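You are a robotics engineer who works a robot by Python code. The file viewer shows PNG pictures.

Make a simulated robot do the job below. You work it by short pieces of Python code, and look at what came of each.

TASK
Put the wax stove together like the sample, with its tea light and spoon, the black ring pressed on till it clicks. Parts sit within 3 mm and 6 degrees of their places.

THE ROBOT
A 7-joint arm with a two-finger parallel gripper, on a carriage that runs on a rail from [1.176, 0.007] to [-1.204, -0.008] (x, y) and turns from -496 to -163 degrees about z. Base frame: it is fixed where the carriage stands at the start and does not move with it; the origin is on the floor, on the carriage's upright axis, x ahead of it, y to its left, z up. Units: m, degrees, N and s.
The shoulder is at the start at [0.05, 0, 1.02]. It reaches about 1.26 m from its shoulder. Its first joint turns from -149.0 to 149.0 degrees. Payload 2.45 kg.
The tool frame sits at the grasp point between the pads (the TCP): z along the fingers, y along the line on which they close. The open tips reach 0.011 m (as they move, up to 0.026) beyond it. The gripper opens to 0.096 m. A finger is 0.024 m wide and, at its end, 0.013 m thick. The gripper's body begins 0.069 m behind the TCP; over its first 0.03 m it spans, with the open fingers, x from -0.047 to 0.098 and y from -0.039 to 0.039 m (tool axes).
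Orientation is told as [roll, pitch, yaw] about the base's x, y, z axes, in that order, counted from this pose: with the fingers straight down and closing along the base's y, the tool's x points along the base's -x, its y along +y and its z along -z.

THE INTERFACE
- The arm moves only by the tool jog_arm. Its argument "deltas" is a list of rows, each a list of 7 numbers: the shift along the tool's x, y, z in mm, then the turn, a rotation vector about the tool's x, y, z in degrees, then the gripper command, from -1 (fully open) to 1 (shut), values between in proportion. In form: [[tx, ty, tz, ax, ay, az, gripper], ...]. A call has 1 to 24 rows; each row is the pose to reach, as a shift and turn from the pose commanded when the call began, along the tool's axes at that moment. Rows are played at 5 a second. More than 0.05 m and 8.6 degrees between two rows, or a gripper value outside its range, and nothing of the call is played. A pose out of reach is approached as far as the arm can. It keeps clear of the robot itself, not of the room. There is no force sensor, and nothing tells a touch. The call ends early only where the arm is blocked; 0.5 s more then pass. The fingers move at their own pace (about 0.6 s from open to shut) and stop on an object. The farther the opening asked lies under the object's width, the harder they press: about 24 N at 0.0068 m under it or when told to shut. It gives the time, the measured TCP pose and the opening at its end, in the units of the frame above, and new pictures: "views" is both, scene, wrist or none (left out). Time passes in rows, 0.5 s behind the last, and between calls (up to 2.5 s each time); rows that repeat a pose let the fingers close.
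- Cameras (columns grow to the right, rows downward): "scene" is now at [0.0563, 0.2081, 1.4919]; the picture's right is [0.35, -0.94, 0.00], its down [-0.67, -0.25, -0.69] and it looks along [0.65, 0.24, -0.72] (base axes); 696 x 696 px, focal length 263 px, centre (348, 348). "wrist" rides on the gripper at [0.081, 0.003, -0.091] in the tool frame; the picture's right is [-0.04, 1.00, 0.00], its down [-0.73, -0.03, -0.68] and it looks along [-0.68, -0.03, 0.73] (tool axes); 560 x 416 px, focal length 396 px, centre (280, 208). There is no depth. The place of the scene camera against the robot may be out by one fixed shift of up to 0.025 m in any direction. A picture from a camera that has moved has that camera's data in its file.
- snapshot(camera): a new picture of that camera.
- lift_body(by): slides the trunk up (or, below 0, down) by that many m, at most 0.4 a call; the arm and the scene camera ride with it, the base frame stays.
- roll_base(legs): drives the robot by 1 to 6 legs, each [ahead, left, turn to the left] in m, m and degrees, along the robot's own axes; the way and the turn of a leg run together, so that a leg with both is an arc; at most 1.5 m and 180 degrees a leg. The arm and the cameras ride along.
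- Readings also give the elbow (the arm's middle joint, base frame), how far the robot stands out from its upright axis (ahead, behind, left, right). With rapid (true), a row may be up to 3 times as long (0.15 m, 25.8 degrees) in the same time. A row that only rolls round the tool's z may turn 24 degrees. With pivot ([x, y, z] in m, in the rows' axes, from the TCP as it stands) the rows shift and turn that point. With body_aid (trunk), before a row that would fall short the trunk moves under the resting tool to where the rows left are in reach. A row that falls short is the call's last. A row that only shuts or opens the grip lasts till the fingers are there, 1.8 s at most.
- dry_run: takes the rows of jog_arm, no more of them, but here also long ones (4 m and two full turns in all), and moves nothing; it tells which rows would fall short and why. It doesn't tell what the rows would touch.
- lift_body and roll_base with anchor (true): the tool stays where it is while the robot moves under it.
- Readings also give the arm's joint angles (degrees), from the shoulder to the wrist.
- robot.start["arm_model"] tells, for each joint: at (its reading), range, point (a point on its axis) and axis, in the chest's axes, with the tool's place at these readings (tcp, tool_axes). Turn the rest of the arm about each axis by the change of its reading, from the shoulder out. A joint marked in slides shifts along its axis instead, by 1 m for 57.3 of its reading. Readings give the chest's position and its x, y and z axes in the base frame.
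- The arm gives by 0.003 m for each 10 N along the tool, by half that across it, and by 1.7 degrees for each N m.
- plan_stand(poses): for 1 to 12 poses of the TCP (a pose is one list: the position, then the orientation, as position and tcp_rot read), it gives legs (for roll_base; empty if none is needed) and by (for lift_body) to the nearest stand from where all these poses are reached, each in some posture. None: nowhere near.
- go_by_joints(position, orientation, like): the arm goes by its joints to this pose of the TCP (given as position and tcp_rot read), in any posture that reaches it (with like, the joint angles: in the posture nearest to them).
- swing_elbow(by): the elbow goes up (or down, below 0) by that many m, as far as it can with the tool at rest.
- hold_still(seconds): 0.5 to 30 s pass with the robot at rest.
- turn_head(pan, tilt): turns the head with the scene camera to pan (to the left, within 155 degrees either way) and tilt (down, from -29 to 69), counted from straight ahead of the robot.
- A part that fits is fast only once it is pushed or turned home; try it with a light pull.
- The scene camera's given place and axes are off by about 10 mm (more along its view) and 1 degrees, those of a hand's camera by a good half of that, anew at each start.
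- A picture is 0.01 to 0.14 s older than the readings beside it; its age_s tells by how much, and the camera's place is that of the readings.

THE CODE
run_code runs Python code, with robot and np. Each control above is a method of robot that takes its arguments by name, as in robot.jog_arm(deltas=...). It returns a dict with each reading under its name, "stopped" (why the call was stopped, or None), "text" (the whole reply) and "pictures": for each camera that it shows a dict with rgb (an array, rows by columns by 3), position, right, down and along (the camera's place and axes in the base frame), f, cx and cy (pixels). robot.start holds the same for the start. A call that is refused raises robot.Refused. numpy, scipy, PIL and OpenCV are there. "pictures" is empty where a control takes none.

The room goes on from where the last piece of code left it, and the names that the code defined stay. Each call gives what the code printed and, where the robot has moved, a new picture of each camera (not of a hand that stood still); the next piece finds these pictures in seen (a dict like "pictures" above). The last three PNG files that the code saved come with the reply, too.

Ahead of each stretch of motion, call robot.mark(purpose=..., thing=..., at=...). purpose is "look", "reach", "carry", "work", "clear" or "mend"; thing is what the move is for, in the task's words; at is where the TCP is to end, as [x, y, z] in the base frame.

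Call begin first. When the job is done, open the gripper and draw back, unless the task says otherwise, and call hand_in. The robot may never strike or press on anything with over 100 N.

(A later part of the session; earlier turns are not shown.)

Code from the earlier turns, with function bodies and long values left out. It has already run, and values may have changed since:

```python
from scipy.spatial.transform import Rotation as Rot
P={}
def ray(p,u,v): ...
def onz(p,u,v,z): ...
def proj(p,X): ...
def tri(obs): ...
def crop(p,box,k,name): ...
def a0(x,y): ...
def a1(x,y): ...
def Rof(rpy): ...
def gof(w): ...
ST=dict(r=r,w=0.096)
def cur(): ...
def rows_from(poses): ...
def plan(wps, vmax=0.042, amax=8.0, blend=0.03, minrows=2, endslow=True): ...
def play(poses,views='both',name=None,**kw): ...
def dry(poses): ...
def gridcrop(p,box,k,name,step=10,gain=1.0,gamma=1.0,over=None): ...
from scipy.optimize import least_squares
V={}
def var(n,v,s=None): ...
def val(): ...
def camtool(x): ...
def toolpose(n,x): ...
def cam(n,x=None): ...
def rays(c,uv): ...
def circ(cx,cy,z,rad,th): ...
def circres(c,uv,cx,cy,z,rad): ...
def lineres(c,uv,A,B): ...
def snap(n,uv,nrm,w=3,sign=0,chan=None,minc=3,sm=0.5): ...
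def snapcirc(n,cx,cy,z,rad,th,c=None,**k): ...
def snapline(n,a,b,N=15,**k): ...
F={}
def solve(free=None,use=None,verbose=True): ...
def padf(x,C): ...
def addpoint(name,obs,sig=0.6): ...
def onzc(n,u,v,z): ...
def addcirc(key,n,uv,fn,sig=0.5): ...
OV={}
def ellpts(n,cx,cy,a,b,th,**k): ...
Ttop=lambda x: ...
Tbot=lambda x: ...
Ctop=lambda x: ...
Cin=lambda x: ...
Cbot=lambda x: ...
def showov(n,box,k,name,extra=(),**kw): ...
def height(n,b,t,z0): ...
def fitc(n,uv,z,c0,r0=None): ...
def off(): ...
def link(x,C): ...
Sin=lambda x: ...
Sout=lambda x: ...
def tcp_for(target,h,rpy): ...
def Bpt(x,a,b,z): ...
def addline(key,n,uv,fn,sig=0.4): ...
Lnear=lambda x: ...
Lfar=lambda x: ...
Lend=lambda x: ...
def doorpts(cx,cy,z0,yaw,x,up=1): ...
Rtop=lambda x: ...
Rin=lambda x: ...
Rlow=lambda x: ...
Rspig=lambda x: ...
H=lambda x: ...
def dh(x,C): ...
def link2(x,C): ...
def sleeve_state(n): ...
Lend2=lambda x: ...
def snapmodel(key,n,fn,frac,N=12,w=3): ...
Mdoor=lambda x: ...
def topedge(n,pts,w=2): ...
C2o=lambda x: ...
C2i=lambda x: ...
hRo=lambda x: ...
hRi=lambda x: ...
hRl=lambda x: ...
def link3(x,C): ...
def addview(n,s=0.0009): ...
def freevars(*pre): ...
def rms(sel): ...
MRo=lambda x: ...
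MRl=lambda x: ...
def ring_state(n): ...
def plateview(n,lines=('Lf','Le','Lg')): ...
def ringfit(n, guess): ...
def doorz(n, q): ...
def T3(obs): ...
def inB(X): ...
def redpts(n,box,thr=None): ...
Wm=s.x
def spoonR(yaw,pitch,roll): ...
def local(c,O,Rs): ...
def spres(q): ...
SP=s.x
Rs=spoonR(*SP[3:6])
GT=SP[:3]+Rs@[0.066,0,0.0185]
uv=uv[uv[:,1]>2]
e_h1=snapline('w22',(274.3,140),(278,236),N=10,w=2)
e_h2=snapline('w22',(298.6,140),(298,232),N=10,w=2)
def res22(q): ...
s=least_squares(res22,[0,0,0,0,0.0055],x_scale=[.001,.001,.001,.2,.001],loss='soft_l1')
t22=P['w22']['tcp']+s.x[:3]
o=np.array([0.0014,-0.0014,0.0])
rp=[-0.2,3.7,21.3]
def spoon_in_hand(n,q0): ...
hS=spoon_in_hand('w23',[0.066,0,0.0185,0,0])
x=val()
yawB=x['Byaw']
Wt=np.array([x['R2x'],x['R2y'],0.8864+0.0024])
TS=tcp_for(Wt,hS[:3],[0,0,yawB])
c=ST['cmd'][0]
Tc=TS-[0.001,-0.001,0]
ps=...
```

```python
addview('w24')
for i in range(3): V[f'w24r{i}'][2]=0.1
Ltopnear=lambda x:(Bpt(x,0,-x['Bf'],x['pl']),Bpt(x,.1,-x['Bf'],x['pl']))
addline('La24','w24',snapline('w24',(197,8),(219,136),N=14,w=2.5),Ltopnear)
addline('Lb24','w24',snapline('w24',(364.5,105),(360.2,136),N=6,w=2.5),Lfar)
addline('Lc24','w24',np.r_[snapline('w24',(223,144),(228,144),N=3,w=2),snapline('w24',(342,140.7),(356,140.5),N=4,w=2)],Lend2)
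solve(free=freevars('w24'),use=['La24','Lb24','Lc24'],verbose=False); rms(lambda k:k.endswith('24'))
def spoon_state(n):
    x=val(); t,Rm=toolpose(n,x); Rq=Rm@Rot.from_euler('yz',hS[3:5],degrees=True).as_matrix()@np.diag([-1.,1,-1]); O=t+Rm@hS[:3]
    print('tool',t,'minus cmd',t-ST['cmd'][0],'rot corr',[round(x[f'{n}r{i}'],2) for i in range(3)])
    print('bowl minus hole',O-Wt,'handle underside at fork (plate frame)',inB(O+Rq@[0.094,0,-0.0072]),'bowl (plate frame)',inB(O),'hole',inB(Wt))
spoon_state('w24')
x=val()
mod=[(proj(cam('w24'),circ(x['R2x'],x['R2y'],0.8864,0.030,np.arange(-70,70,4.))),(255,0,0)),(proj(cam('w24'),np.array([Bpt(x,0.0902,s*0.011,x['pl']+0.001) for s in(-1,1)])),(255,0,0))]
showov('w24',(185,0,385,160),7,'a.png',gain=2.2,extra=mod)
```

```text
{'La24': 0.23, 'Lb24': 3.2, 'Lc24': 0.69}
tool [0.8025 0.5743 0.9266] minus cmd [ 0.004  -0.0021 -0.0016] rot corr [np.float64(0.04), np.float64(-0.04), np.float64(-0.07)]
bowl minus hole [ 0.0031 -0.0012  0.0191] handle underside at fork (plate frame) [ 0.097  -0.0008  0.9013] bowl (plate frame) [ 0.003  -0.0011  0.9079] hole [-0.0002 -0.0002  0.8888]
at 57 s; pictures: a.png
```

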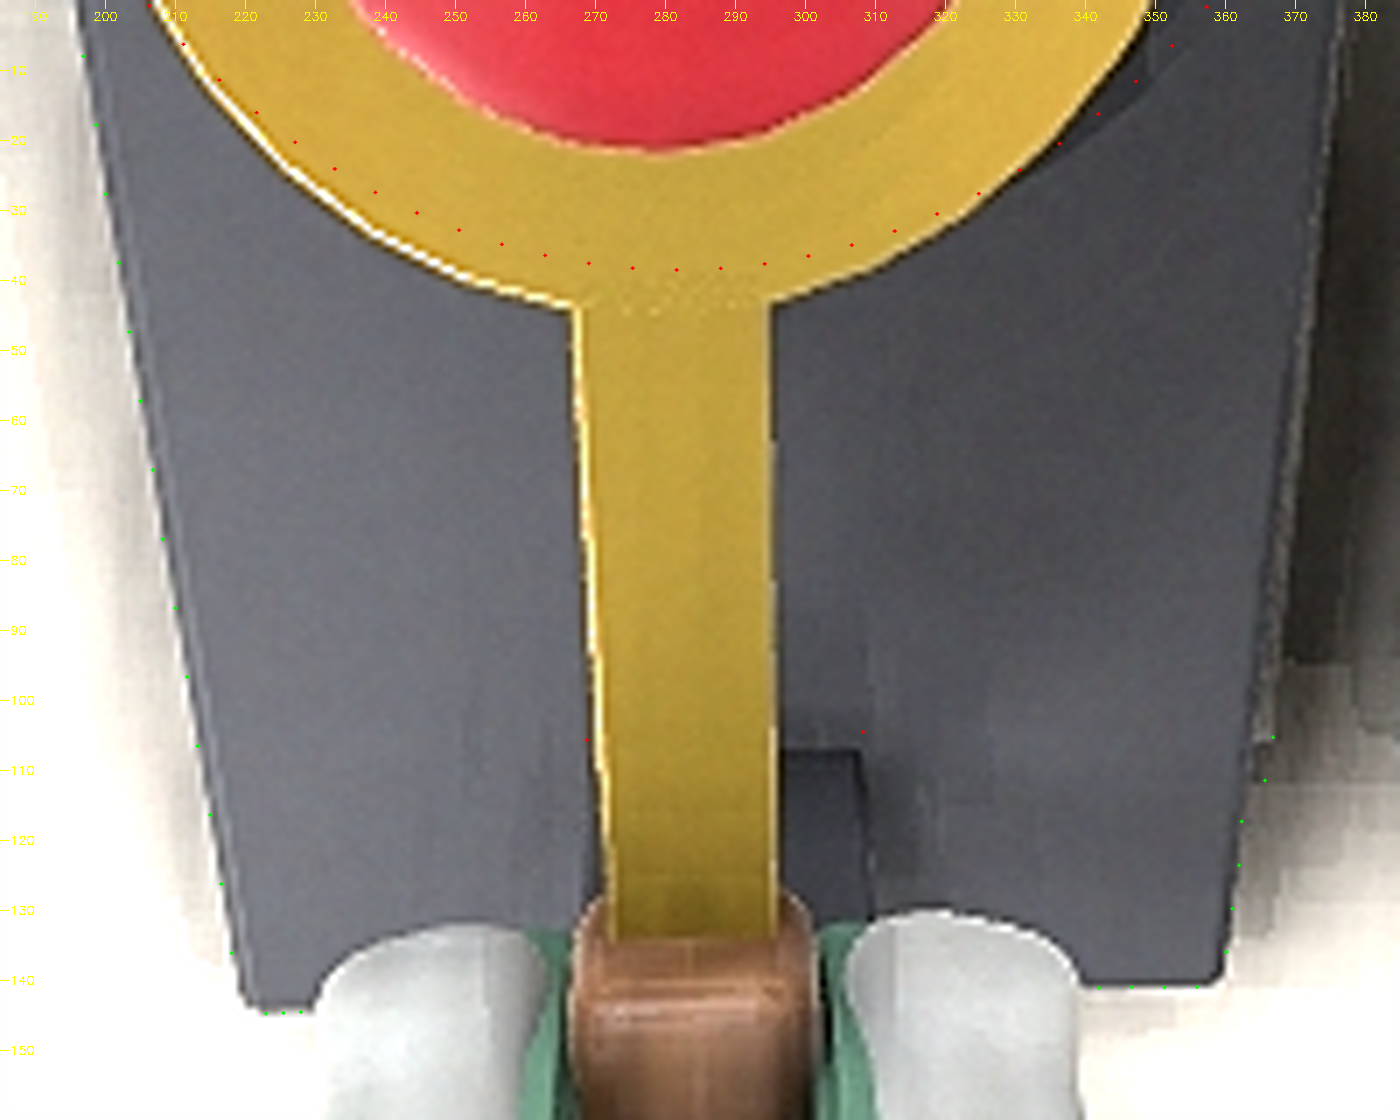

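```python
F.pop('Lc24'); OV['w24'].pop('Lc24')
var('Bw',0.042,0.001)
addline('La24','w24',OV['w24']['La24'],lambda x:(Bpt(x,0,-x['Bw'],0.009),Bpt(x,.1,-x['Bw'],0.009)))
e=np.r_[OV['w24']['Lb24'][2:],snapline('w24',(374.6,10),(366,88),N=10,w=1.5,sign=0,minc=1.0)]
print(e)
addline('Lb24','w24',OV['w24']['Lb24'][2:],lambda x:(Bpt(x,0,x['Bw'],0.009),Bpt(x,.1,x['Bw'],0.009)))
addcirc('Rr24','w24',[(354,7.8),(348,13.3),(342,17.8),(337.5,20.8)],lambda x:(x['R2x'],x['R2y'],0.8864,x['Rr']),0.7)
x=val(); print(inB(np.array([x['ff10'],x['ff11'],x['ff12']])),inB(np.array([x['ff20'],x['ff21'],x['ff22']])))
F['fk24']=lambda x,C:(proj(C('w24'),Bpt(x,0.0912,0.0108,0.010))[0]-[307.8,106.8])/0.8
solve(free=freevars('w24','Bw'),use=['La24','Lb24','Rr24','fk24']); spoon_state('w24')
x=val()
mod=[(proj(cam('w24'),circ(x['R2x'],x['R2y'],0.8864,0.030,np.arange(-70,70,4.))),(255,0,0)),(proj(cam('w24'),np.array([Bpt(x,0.0912,s*0.0108,0.010) for s in(-1,1)])),(255,0,0))]
showov('w24',(185,0,385,160),7,'a.png',gain=2.2,extra=mod)
```

```text
[[362.3838 117.345 ]
 [362.0191 123.6137]
 [361.06   129.8   ]
 [360.2    136.    ]
 [369.0655  62.0219]
 [368.1099  70.6886]
 [367.1544  79.3553]]
[ 0.092  -0.011   0.8206] [0.0911 0.0103 0.8215]
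{'La24': 0.14, 'Lb24': 0.37, 'Rr24': 0.87, 'fk24': 1.22}
Bw=0.0423±0.0002
tool [0.8012 0.5745 0.9279] minus cmd [ 0.0027 -0.0019 -0.0004] rot corr [np.float64(0.02), np.float64(-0.05), np.float64(0.04)]
bowl minus hole [ 0.0018 -0.0011  0.0203] handle underside at fork (plate frame) [ 0.0957 -0.0006  0.9025] bowl (plate frame) [ 0.0017 -0.0012  0.9091] hole [-0.0002 -0.0002  0.8888]
at 57 s; pictures: a.png
```

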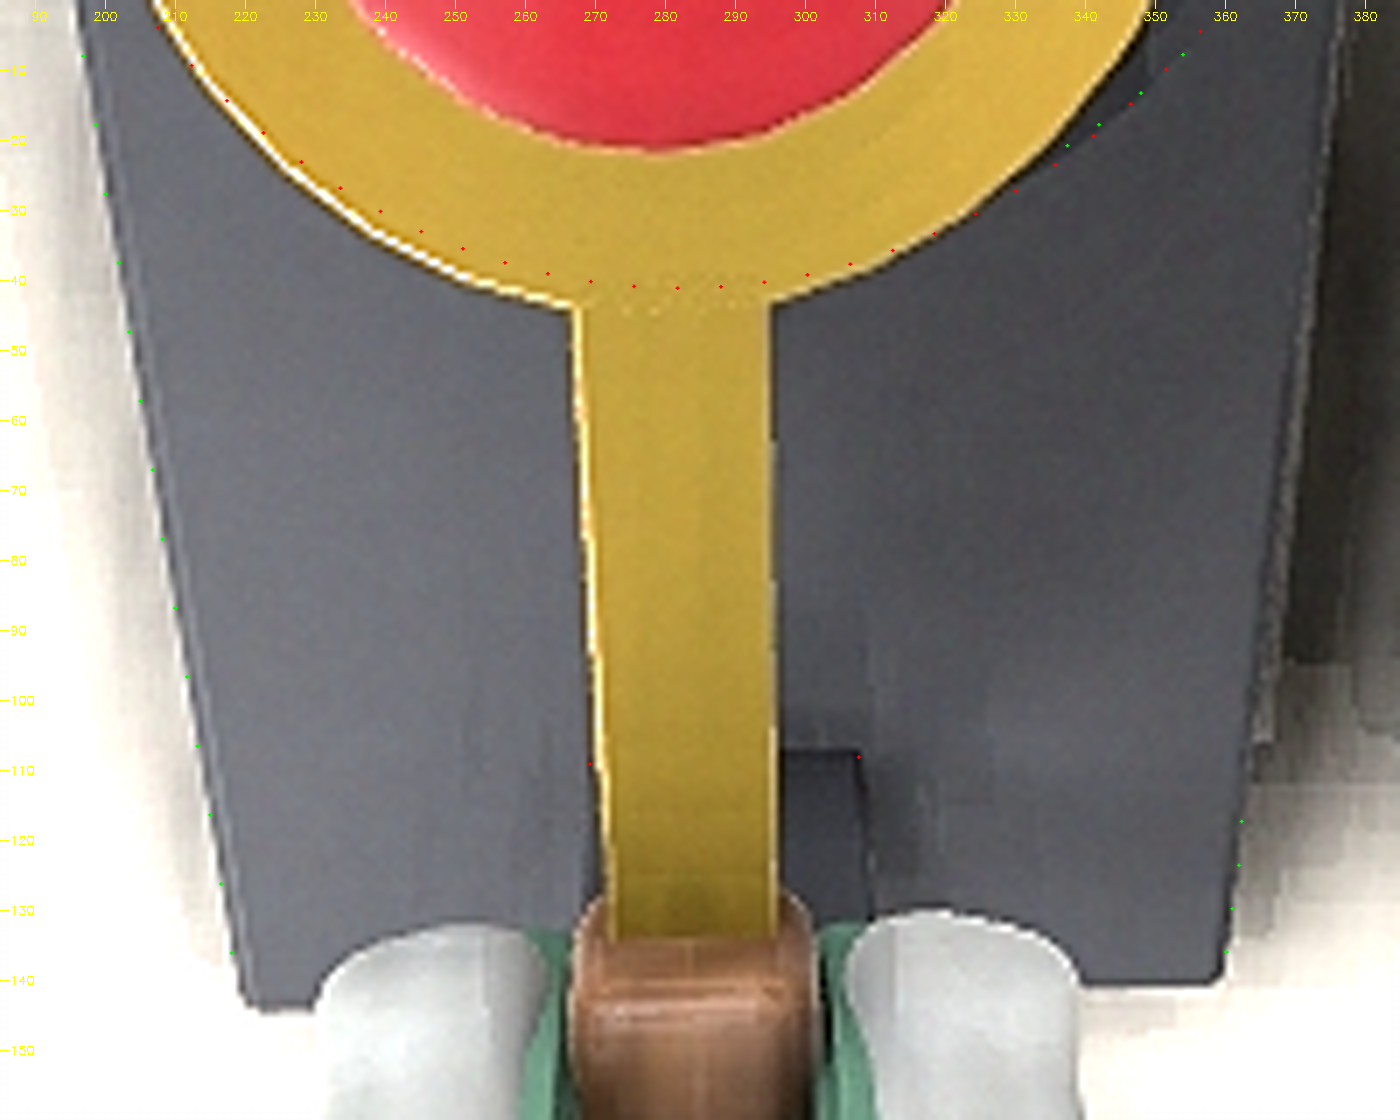

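```python
c=ST['cmd'][0]; rp=[0.1,0.1,yawB-0.3]
d=np.array([-0.0017,0.0007,0])
ps=[(c+d*k+[0,0,dz],Rof(rp),0.002) for k,dz in [(0.6,-0.002),(1,-0.006),(1,-0.011),(1,-0.016),(1,-0.0195),(1,-0.021)]]
r=play(ps,name='25')
gridcrop(P['w25'],(165,0,405,300),5,'a.png',gain=2.0)
crop(P['s25'],(180,375,300,470),10,'b.png')
```

```text
t 58.8 pos [0.798, 0.5754, 0.908] rot [0.3, 0.0, -4.4] open 0.012 J [-66.5, 99.4, 5.0, 5.0, 0.1, -99.2, 70.7] cmd [0.7968 0.5771 0.9072] chest z 1.02
at 59 s; pictures: scene, wrist, a.png, b.png
```

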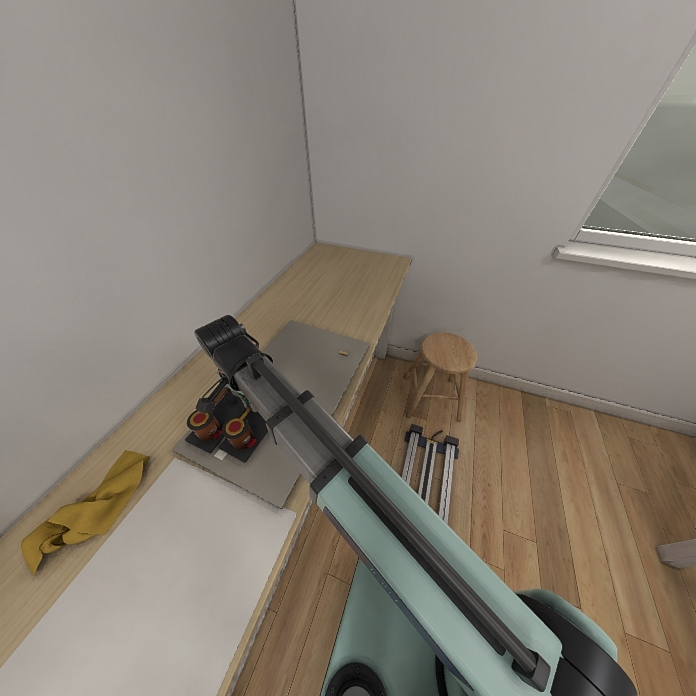

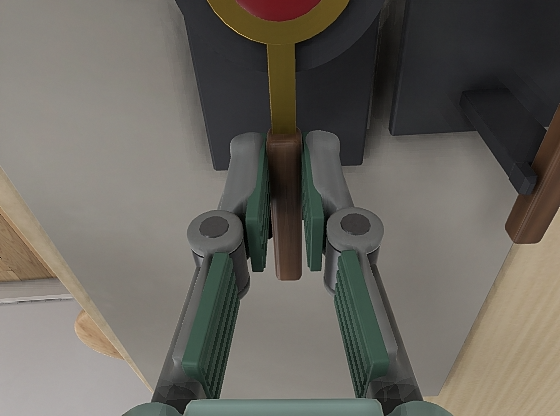

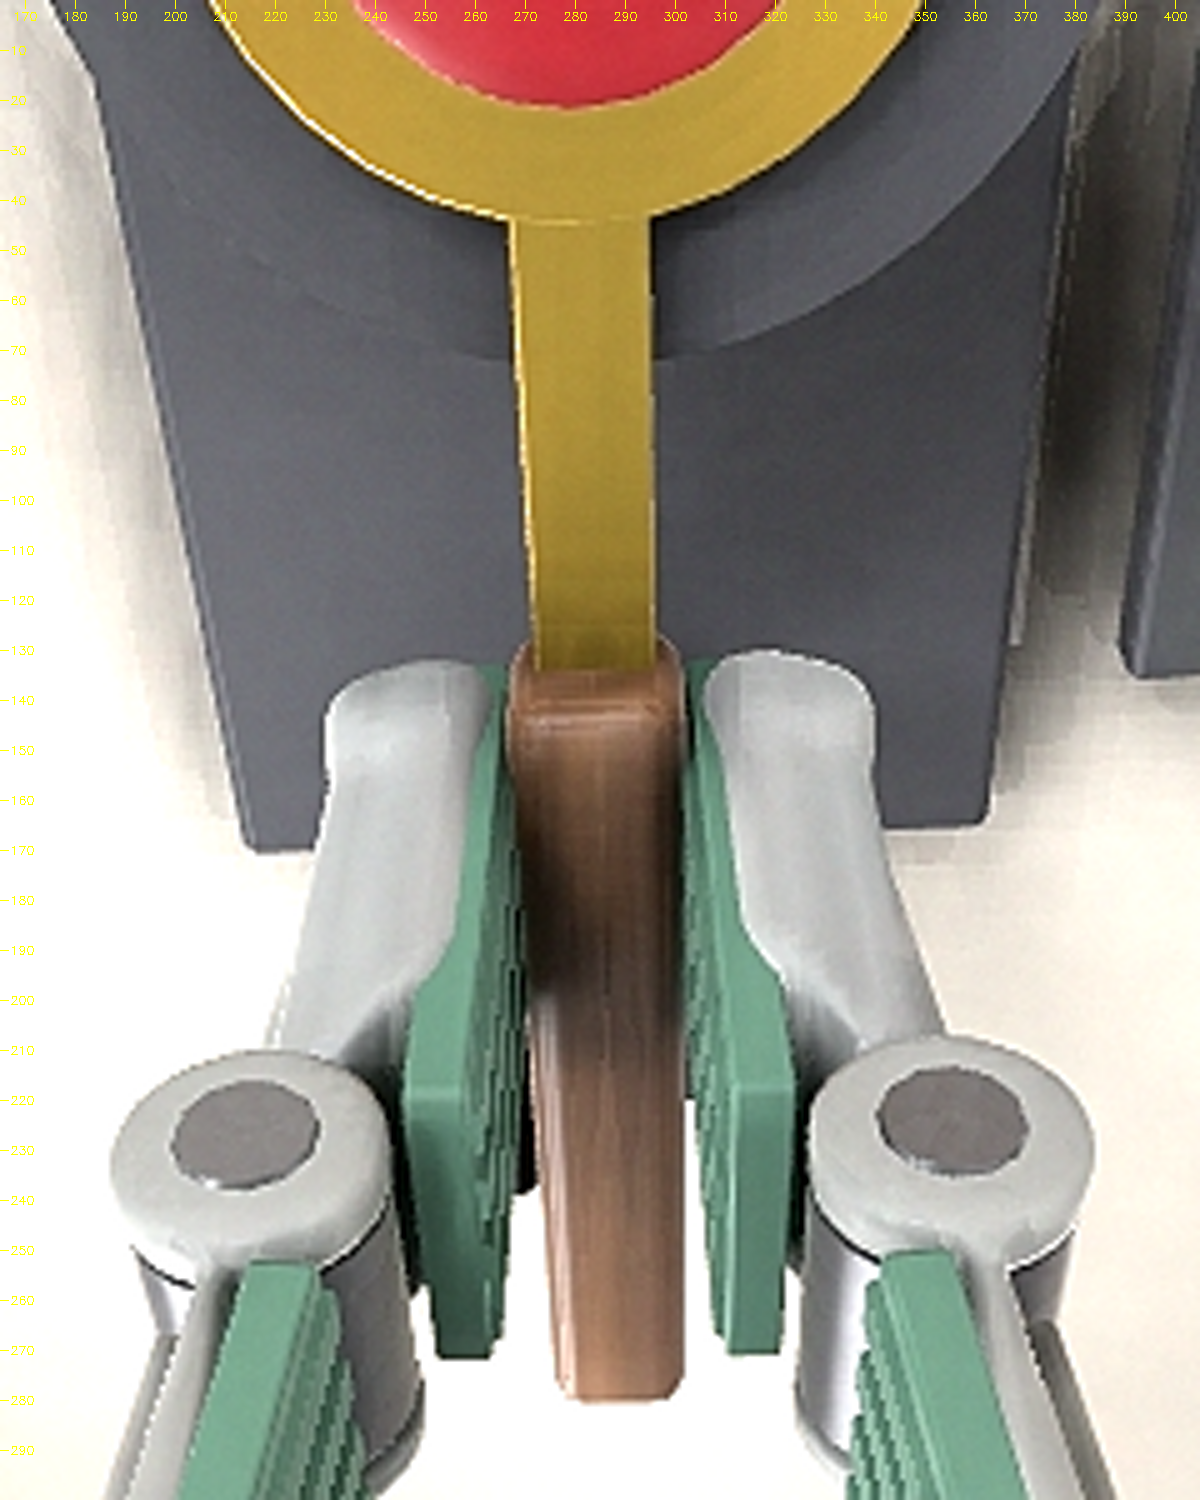

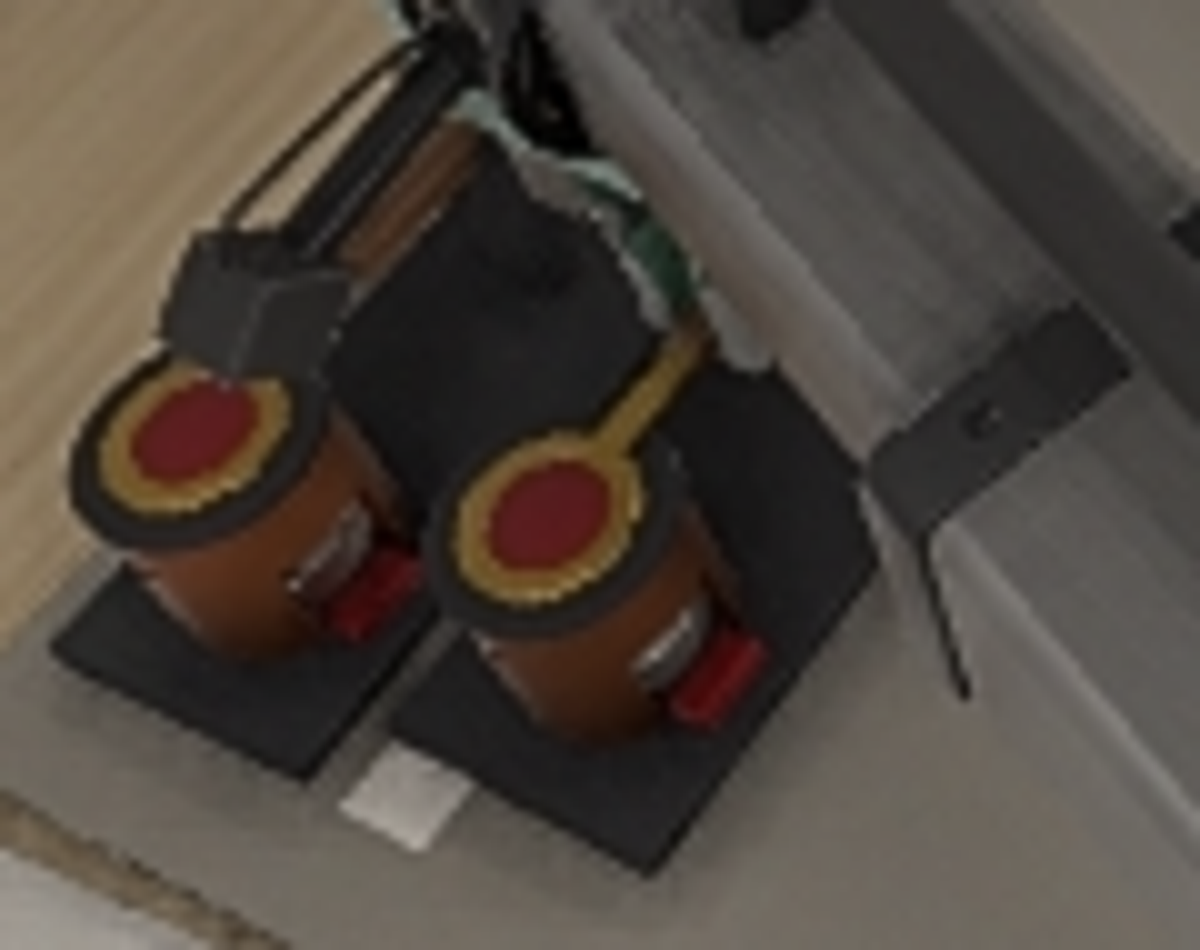

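```python
addview('w25')
addline('La25','w25',snapline('w25',(185.5,25),(212.5,160),N=14,w=2.5),lambda x:(Bpt(x,0,-x['Bw'],0.009),Bpt(x,.1,-x['Bw'],0.009)))
addline('Lb25','w25',snapline('w25',(366,134),(363,160),N=6,w=2),lambda x:(Bpt(x,0,x['Bw'],0.009),Bpt(x,.1,x['Bw'],0.009)))
e=np.r_[snapcirc('w25',x['R2x'],x['R2y'],0.8864,0.03,np.r_[8:55:5],sign=1*-1,w=4,minc=1.5),[(176,2),(182,12)]]
addcirc('Rr25','w25',e,lambda x:(x['R2x'],x['R2y'],0.8864,x['Rr']),0.6)
solve(free=freevars('w25'),use=['La25','Lb25','Rr25']); spoon_state('w25')
x=val()
pr=np.array([Bpt(x,a,s*b,z-x['mat']) for s in(-1,1) for a,b,z in [(0.098,0.0065,0.8812),(0.098,0.0065,0.8905),(0.0968,0.0086,0.893)]])
showov('w25',(165,0,405,300),5,'a.png',gain=2.0,extra=[(proj(cam('w25'),pr),(255,0,0))])
```

```text
{'La25': 0.61, 'Lb25': 0.33, 'Rr25': 1.51}

tool [0.799  0.5747 0.907 ] minus cmd [ 0.0022 -0.0023 -0.0002] rot corr [np.float64(0.21), np.float64(-0.0), np.float64(0.21)]
bowl minus hole [-0.0005 -0.0003 -0.0002] handle underside at fork (plate frame) [ 0.0934 -0.0003  0.8815] bowl (plate frame) [-0.0006 -0.0005  0.8886] hole [-0.0002 -0.0002  0.8888]
at 59 s; pictures: a.png
```

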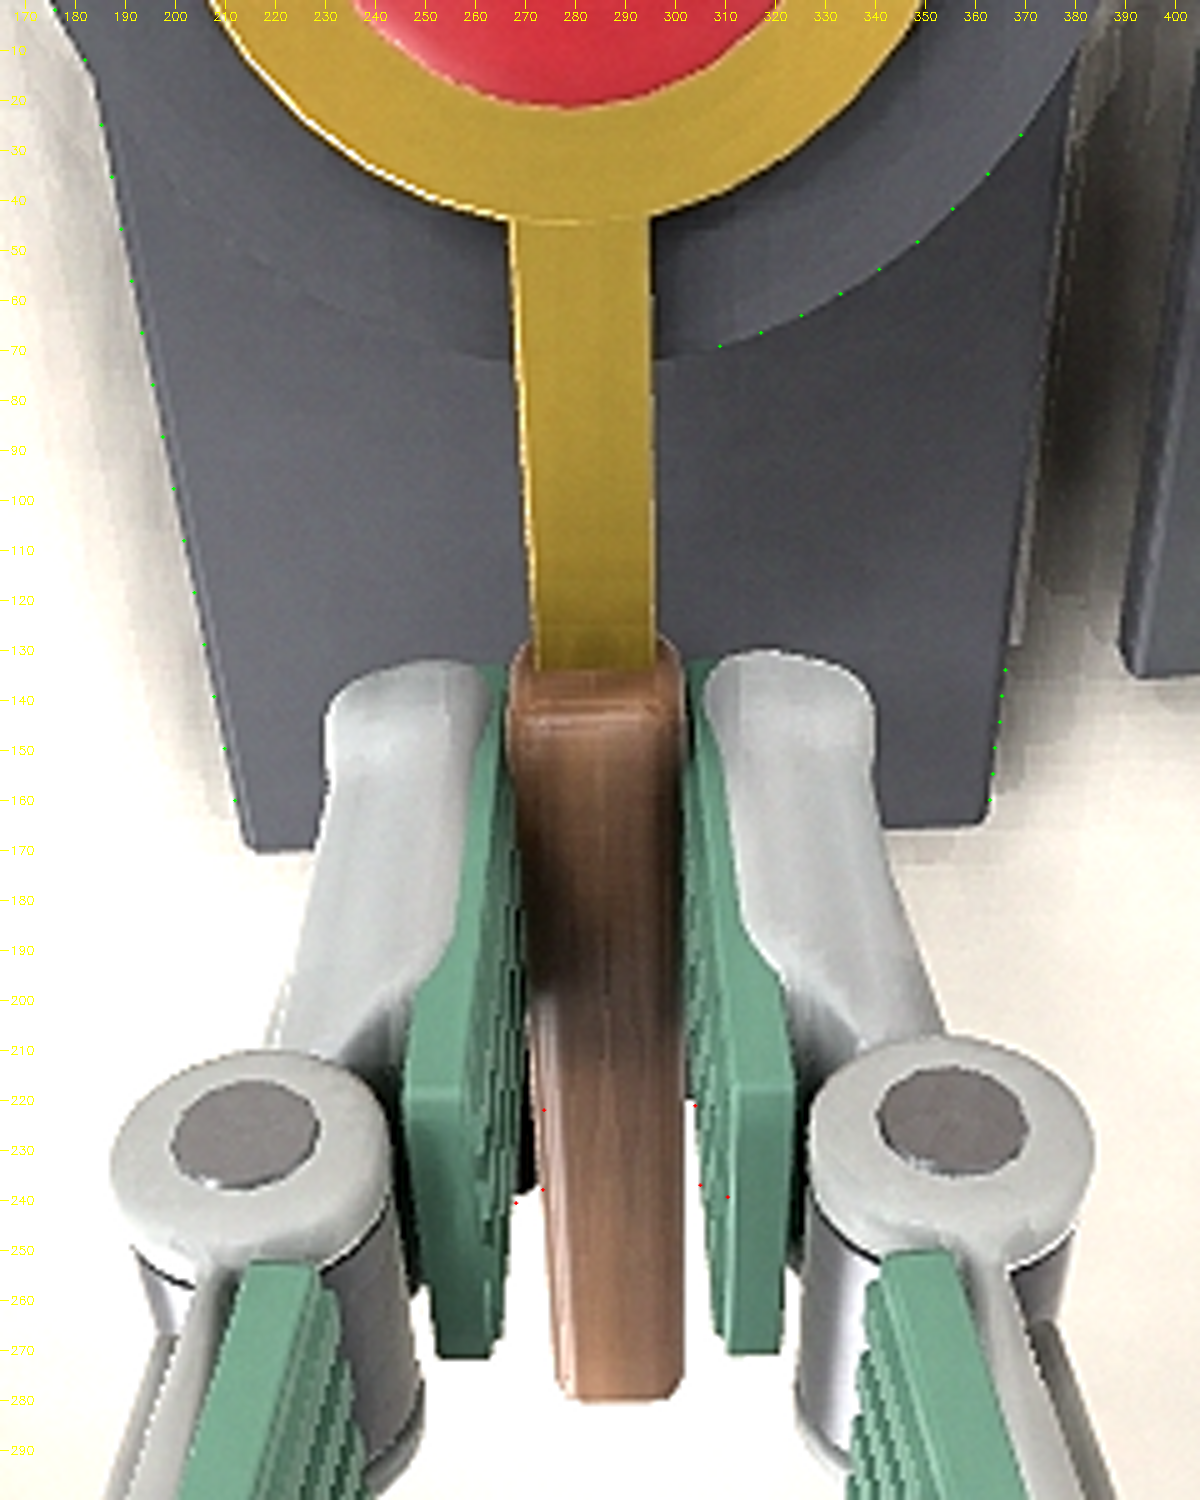

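```python
c,Rc=ST['cmd']
robot.mark(purpose='clear',thing='spoon',at=[0.72,0.555,0.985])
ps=[(c,Rc,0.018),(c,Rc,0.03)]
sv=dict(ST); ST['w']=0.03
ps+=plan([(c+[0,0,0.055],rp,0.05),([0.72,0.555,0.985],rp,0.096)],vmax=0.03,blend=0.025)
ST.update(sv)
r=play(ps,name='26')
gridcrop(P['w26'],(0,0,560,416),3,'a.png',gain=1.4,step=20)
crop(P['s26'],(165,310,380,515),6,'b.png')
```

```text
t 62.0 pos [0.7205, 0.554, 0.9829] rot [0.1, 0.4, -4.5] open 0.096 J [-72.6, 107.4, 4.2, 4.2, 0.4, -107.2, 77.0] cmd [0.72  0.555 0.985] chest z 1.02
at 62 s; pictures: scene, wrist, a.png, b.png
```

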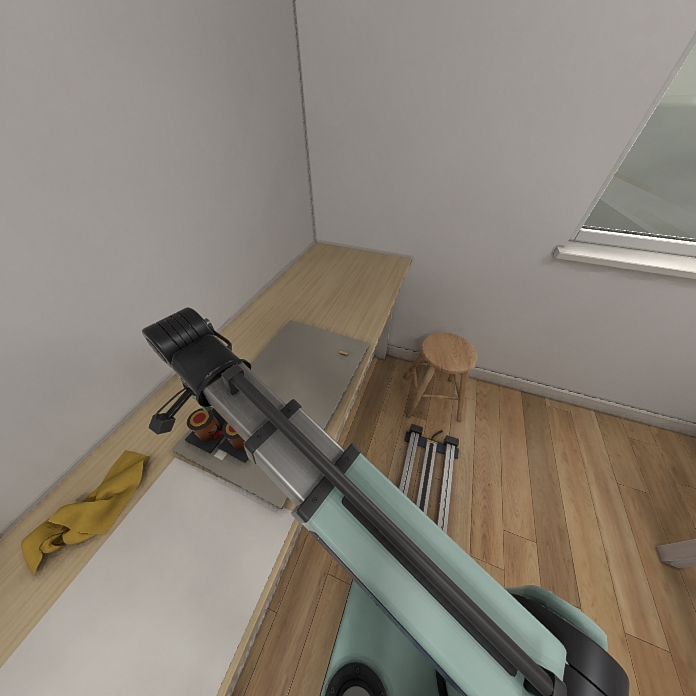

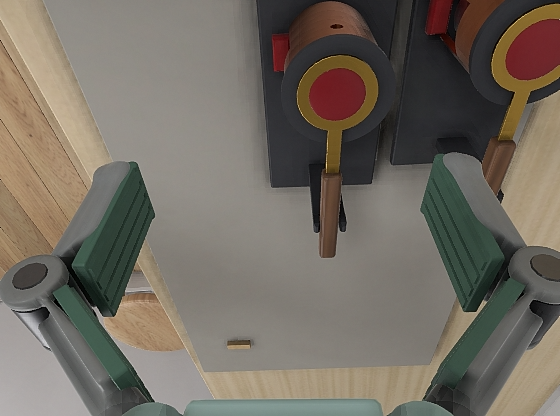

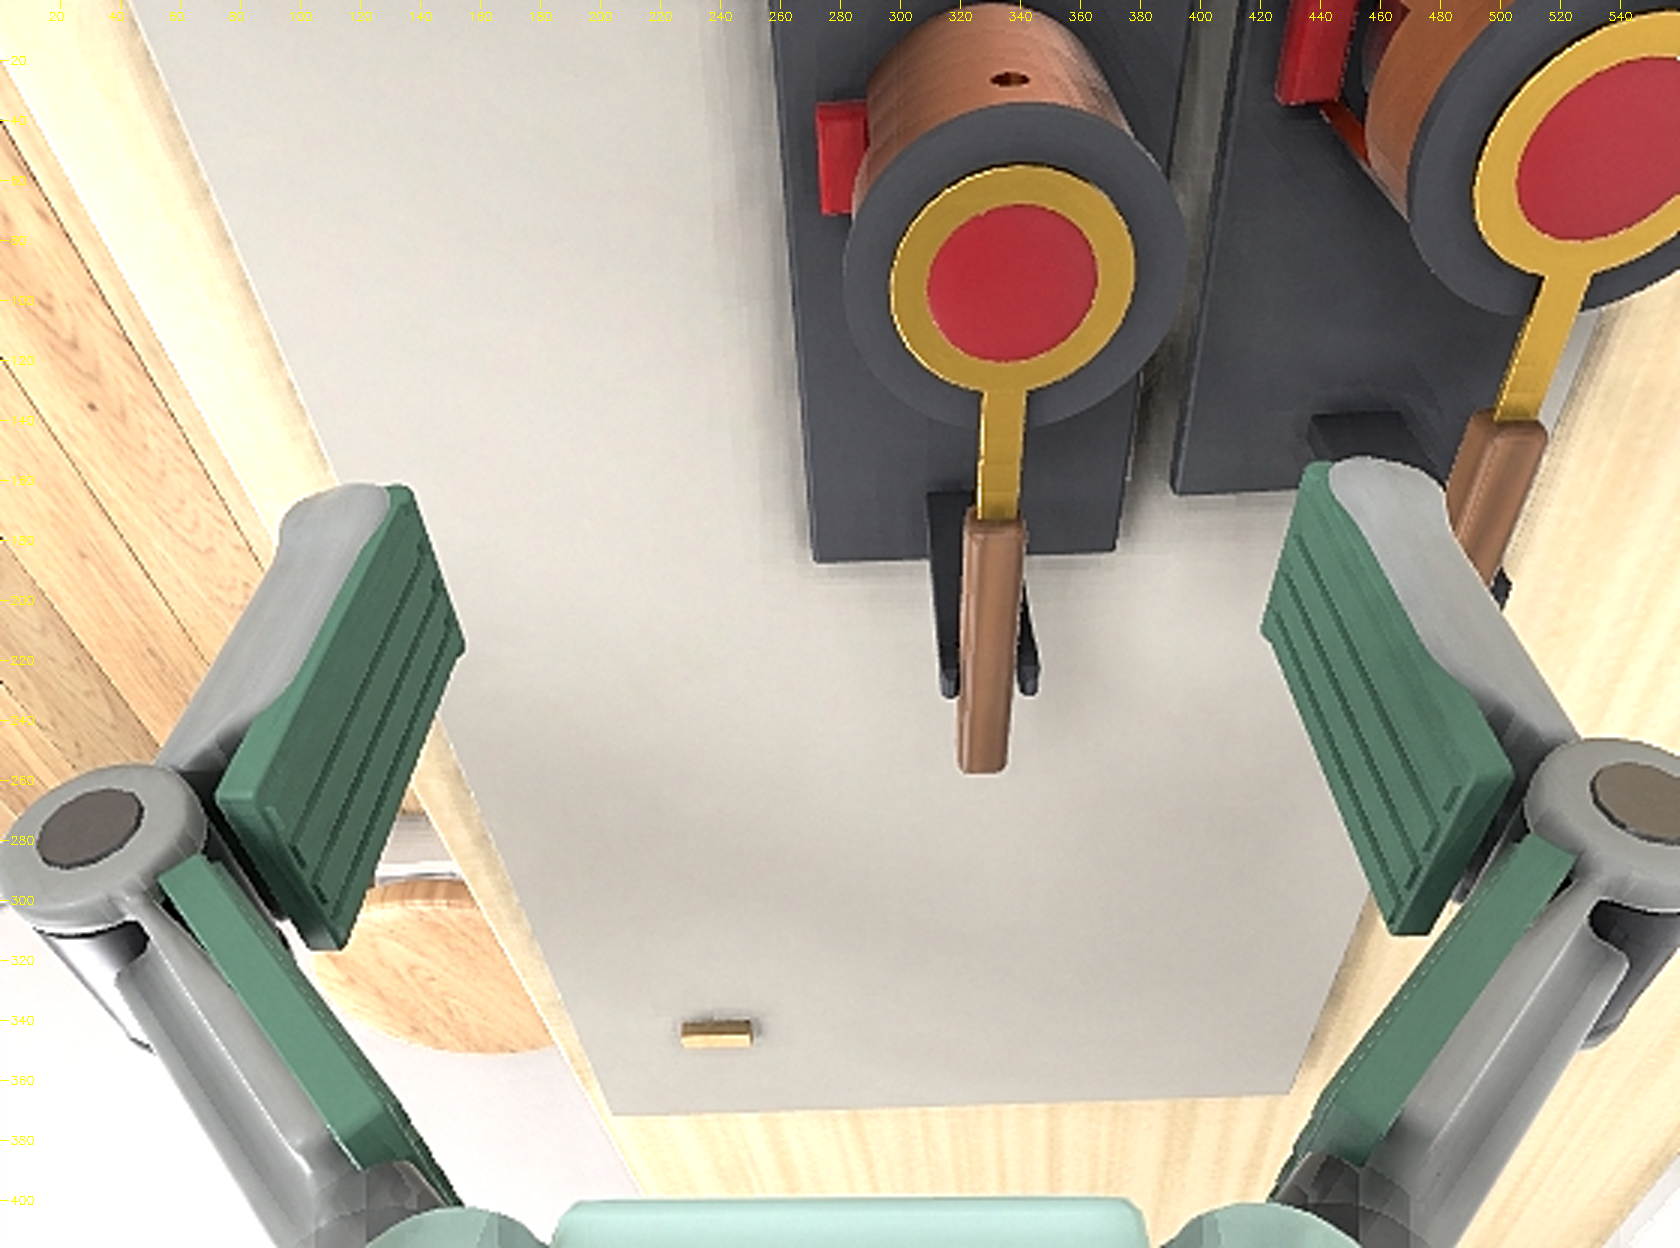

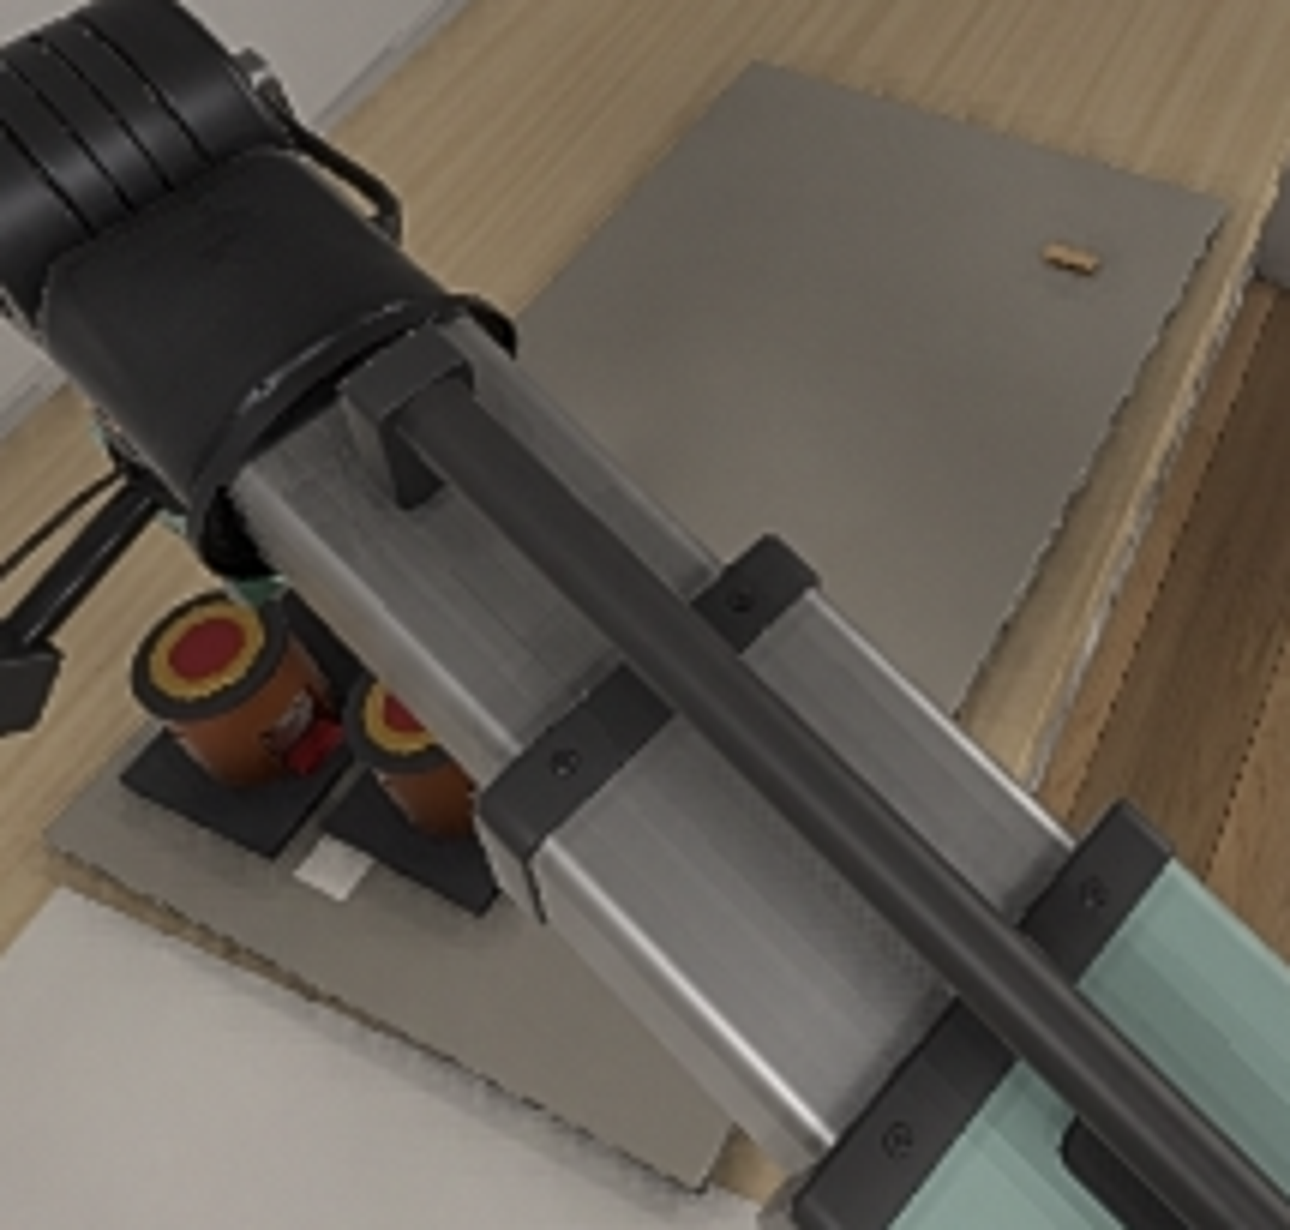

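```python
addview('w26',0.0012); x=val()
addline('La26','w26',snapline('w26',(256.5,10),(270,180),N=14,w=3),lambda x:(Bpt(x,0,-x['Bw'],0.009),Bpt(x,.1,-x['Bw'],0.009)))
addline('Lb26','w26',snapline('w26',(375,160),(372.5,180),N=6,w=2),lambda x:(Bpt(x,0,x['Bw'],0.009),Bpt(x,.1,x['Bw'],0.009)))
uvs=redpts('w26',(500,12,560,88)); uvs=uvs[uvs[:,0]<558]
addcirc('Ms26','w26',uvs,lambda x:tuple(Wm))
F['fk26']=lambda x,C:(proj(C('w26'),Bpt(x,0.0912,-0.0108,0.010))[0]-[309.3,164])/0.8
solve(free=freevars('w26'),use=['La26','Lb26','Ms26','fk26'])
w,e=fitc('w26',redpts('w26',(303,62,372,126)),0.8886,(0.733,0.58),0.0144); print('bowl centre, plate frame',inB(np.r_[w,0.8886]),e)
s=least_squares(lambda q:circres(cam('w26'),redpts('w26',(303,62,372,126)),*q,0.0144),[0.733,0.58,0.888],x_scale=0.001); print('free height',inB(s.x),'sample',Wm[2])
e=snapcirc('w26',0.7327,0.58,0.8824,0.03,np.r_[140:225:8],sign=1,chan=[1,0,0],w=4); print('ring',inB(np.r_[fitc('w26',e,0.8824,(0.733,0.58),0.03)[0],0.8824]))
print('handle end top, plate frame (expected 0.125, 0)',inB(onzc('w26',327.3,257.3,0.8925)))
gridcrop(P['w26'],(260,0,410,270),5,'a.png',gain=1.5)
```

```text
{'La26': 0.18, 'Lb26': 0.53, 'Ms26': 0.27, 'fk26': 0.9}

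bowl centre, plate frame [-0.0012  0.0005  0.8886] 0.34381060597878055
free height [-0.0013  0.0005  0.8888] sample 0.888198788126581
ring [0.0001 0.0013 0.8824]
handle end top, plate frame (expected 0.125, 0) [ 0.1218 -0.0005  0.8925]
at 62 s; pictures: a.png
```

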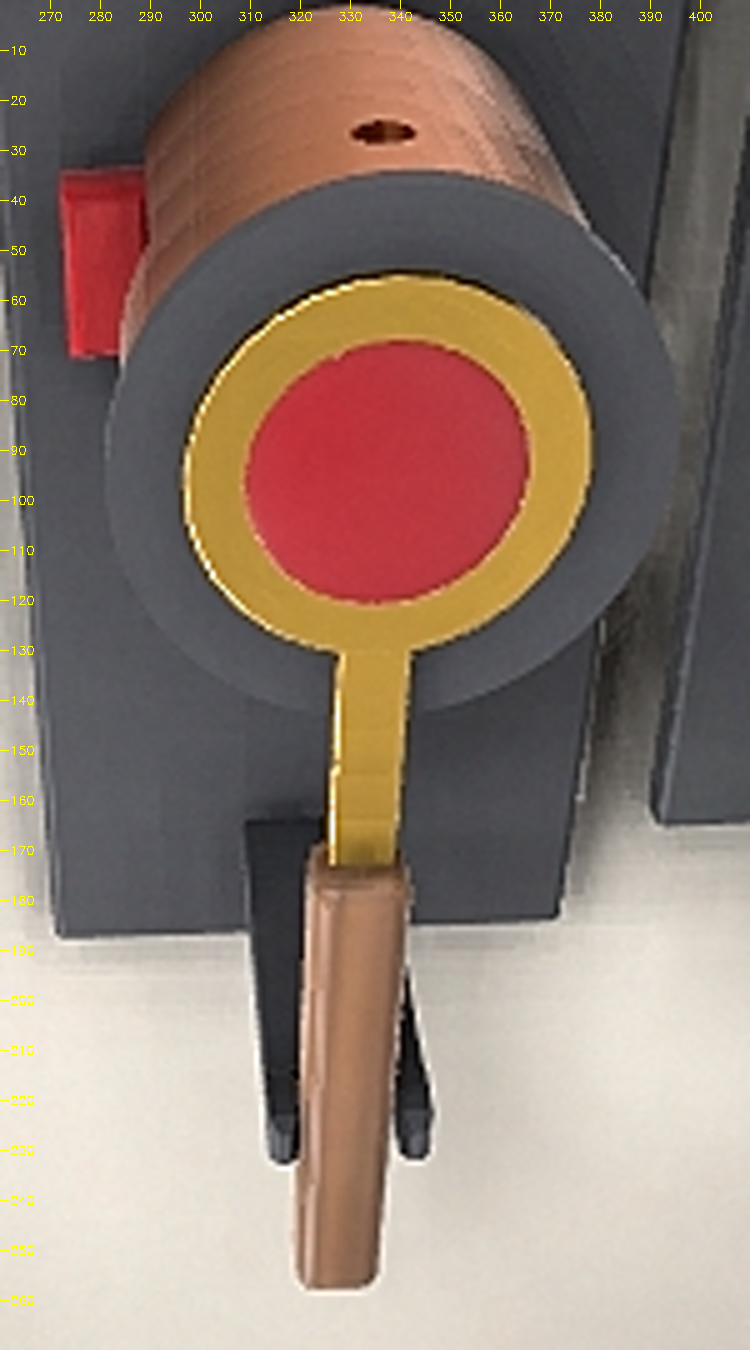

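Request:
hand_in()

```text
Handed in.
```

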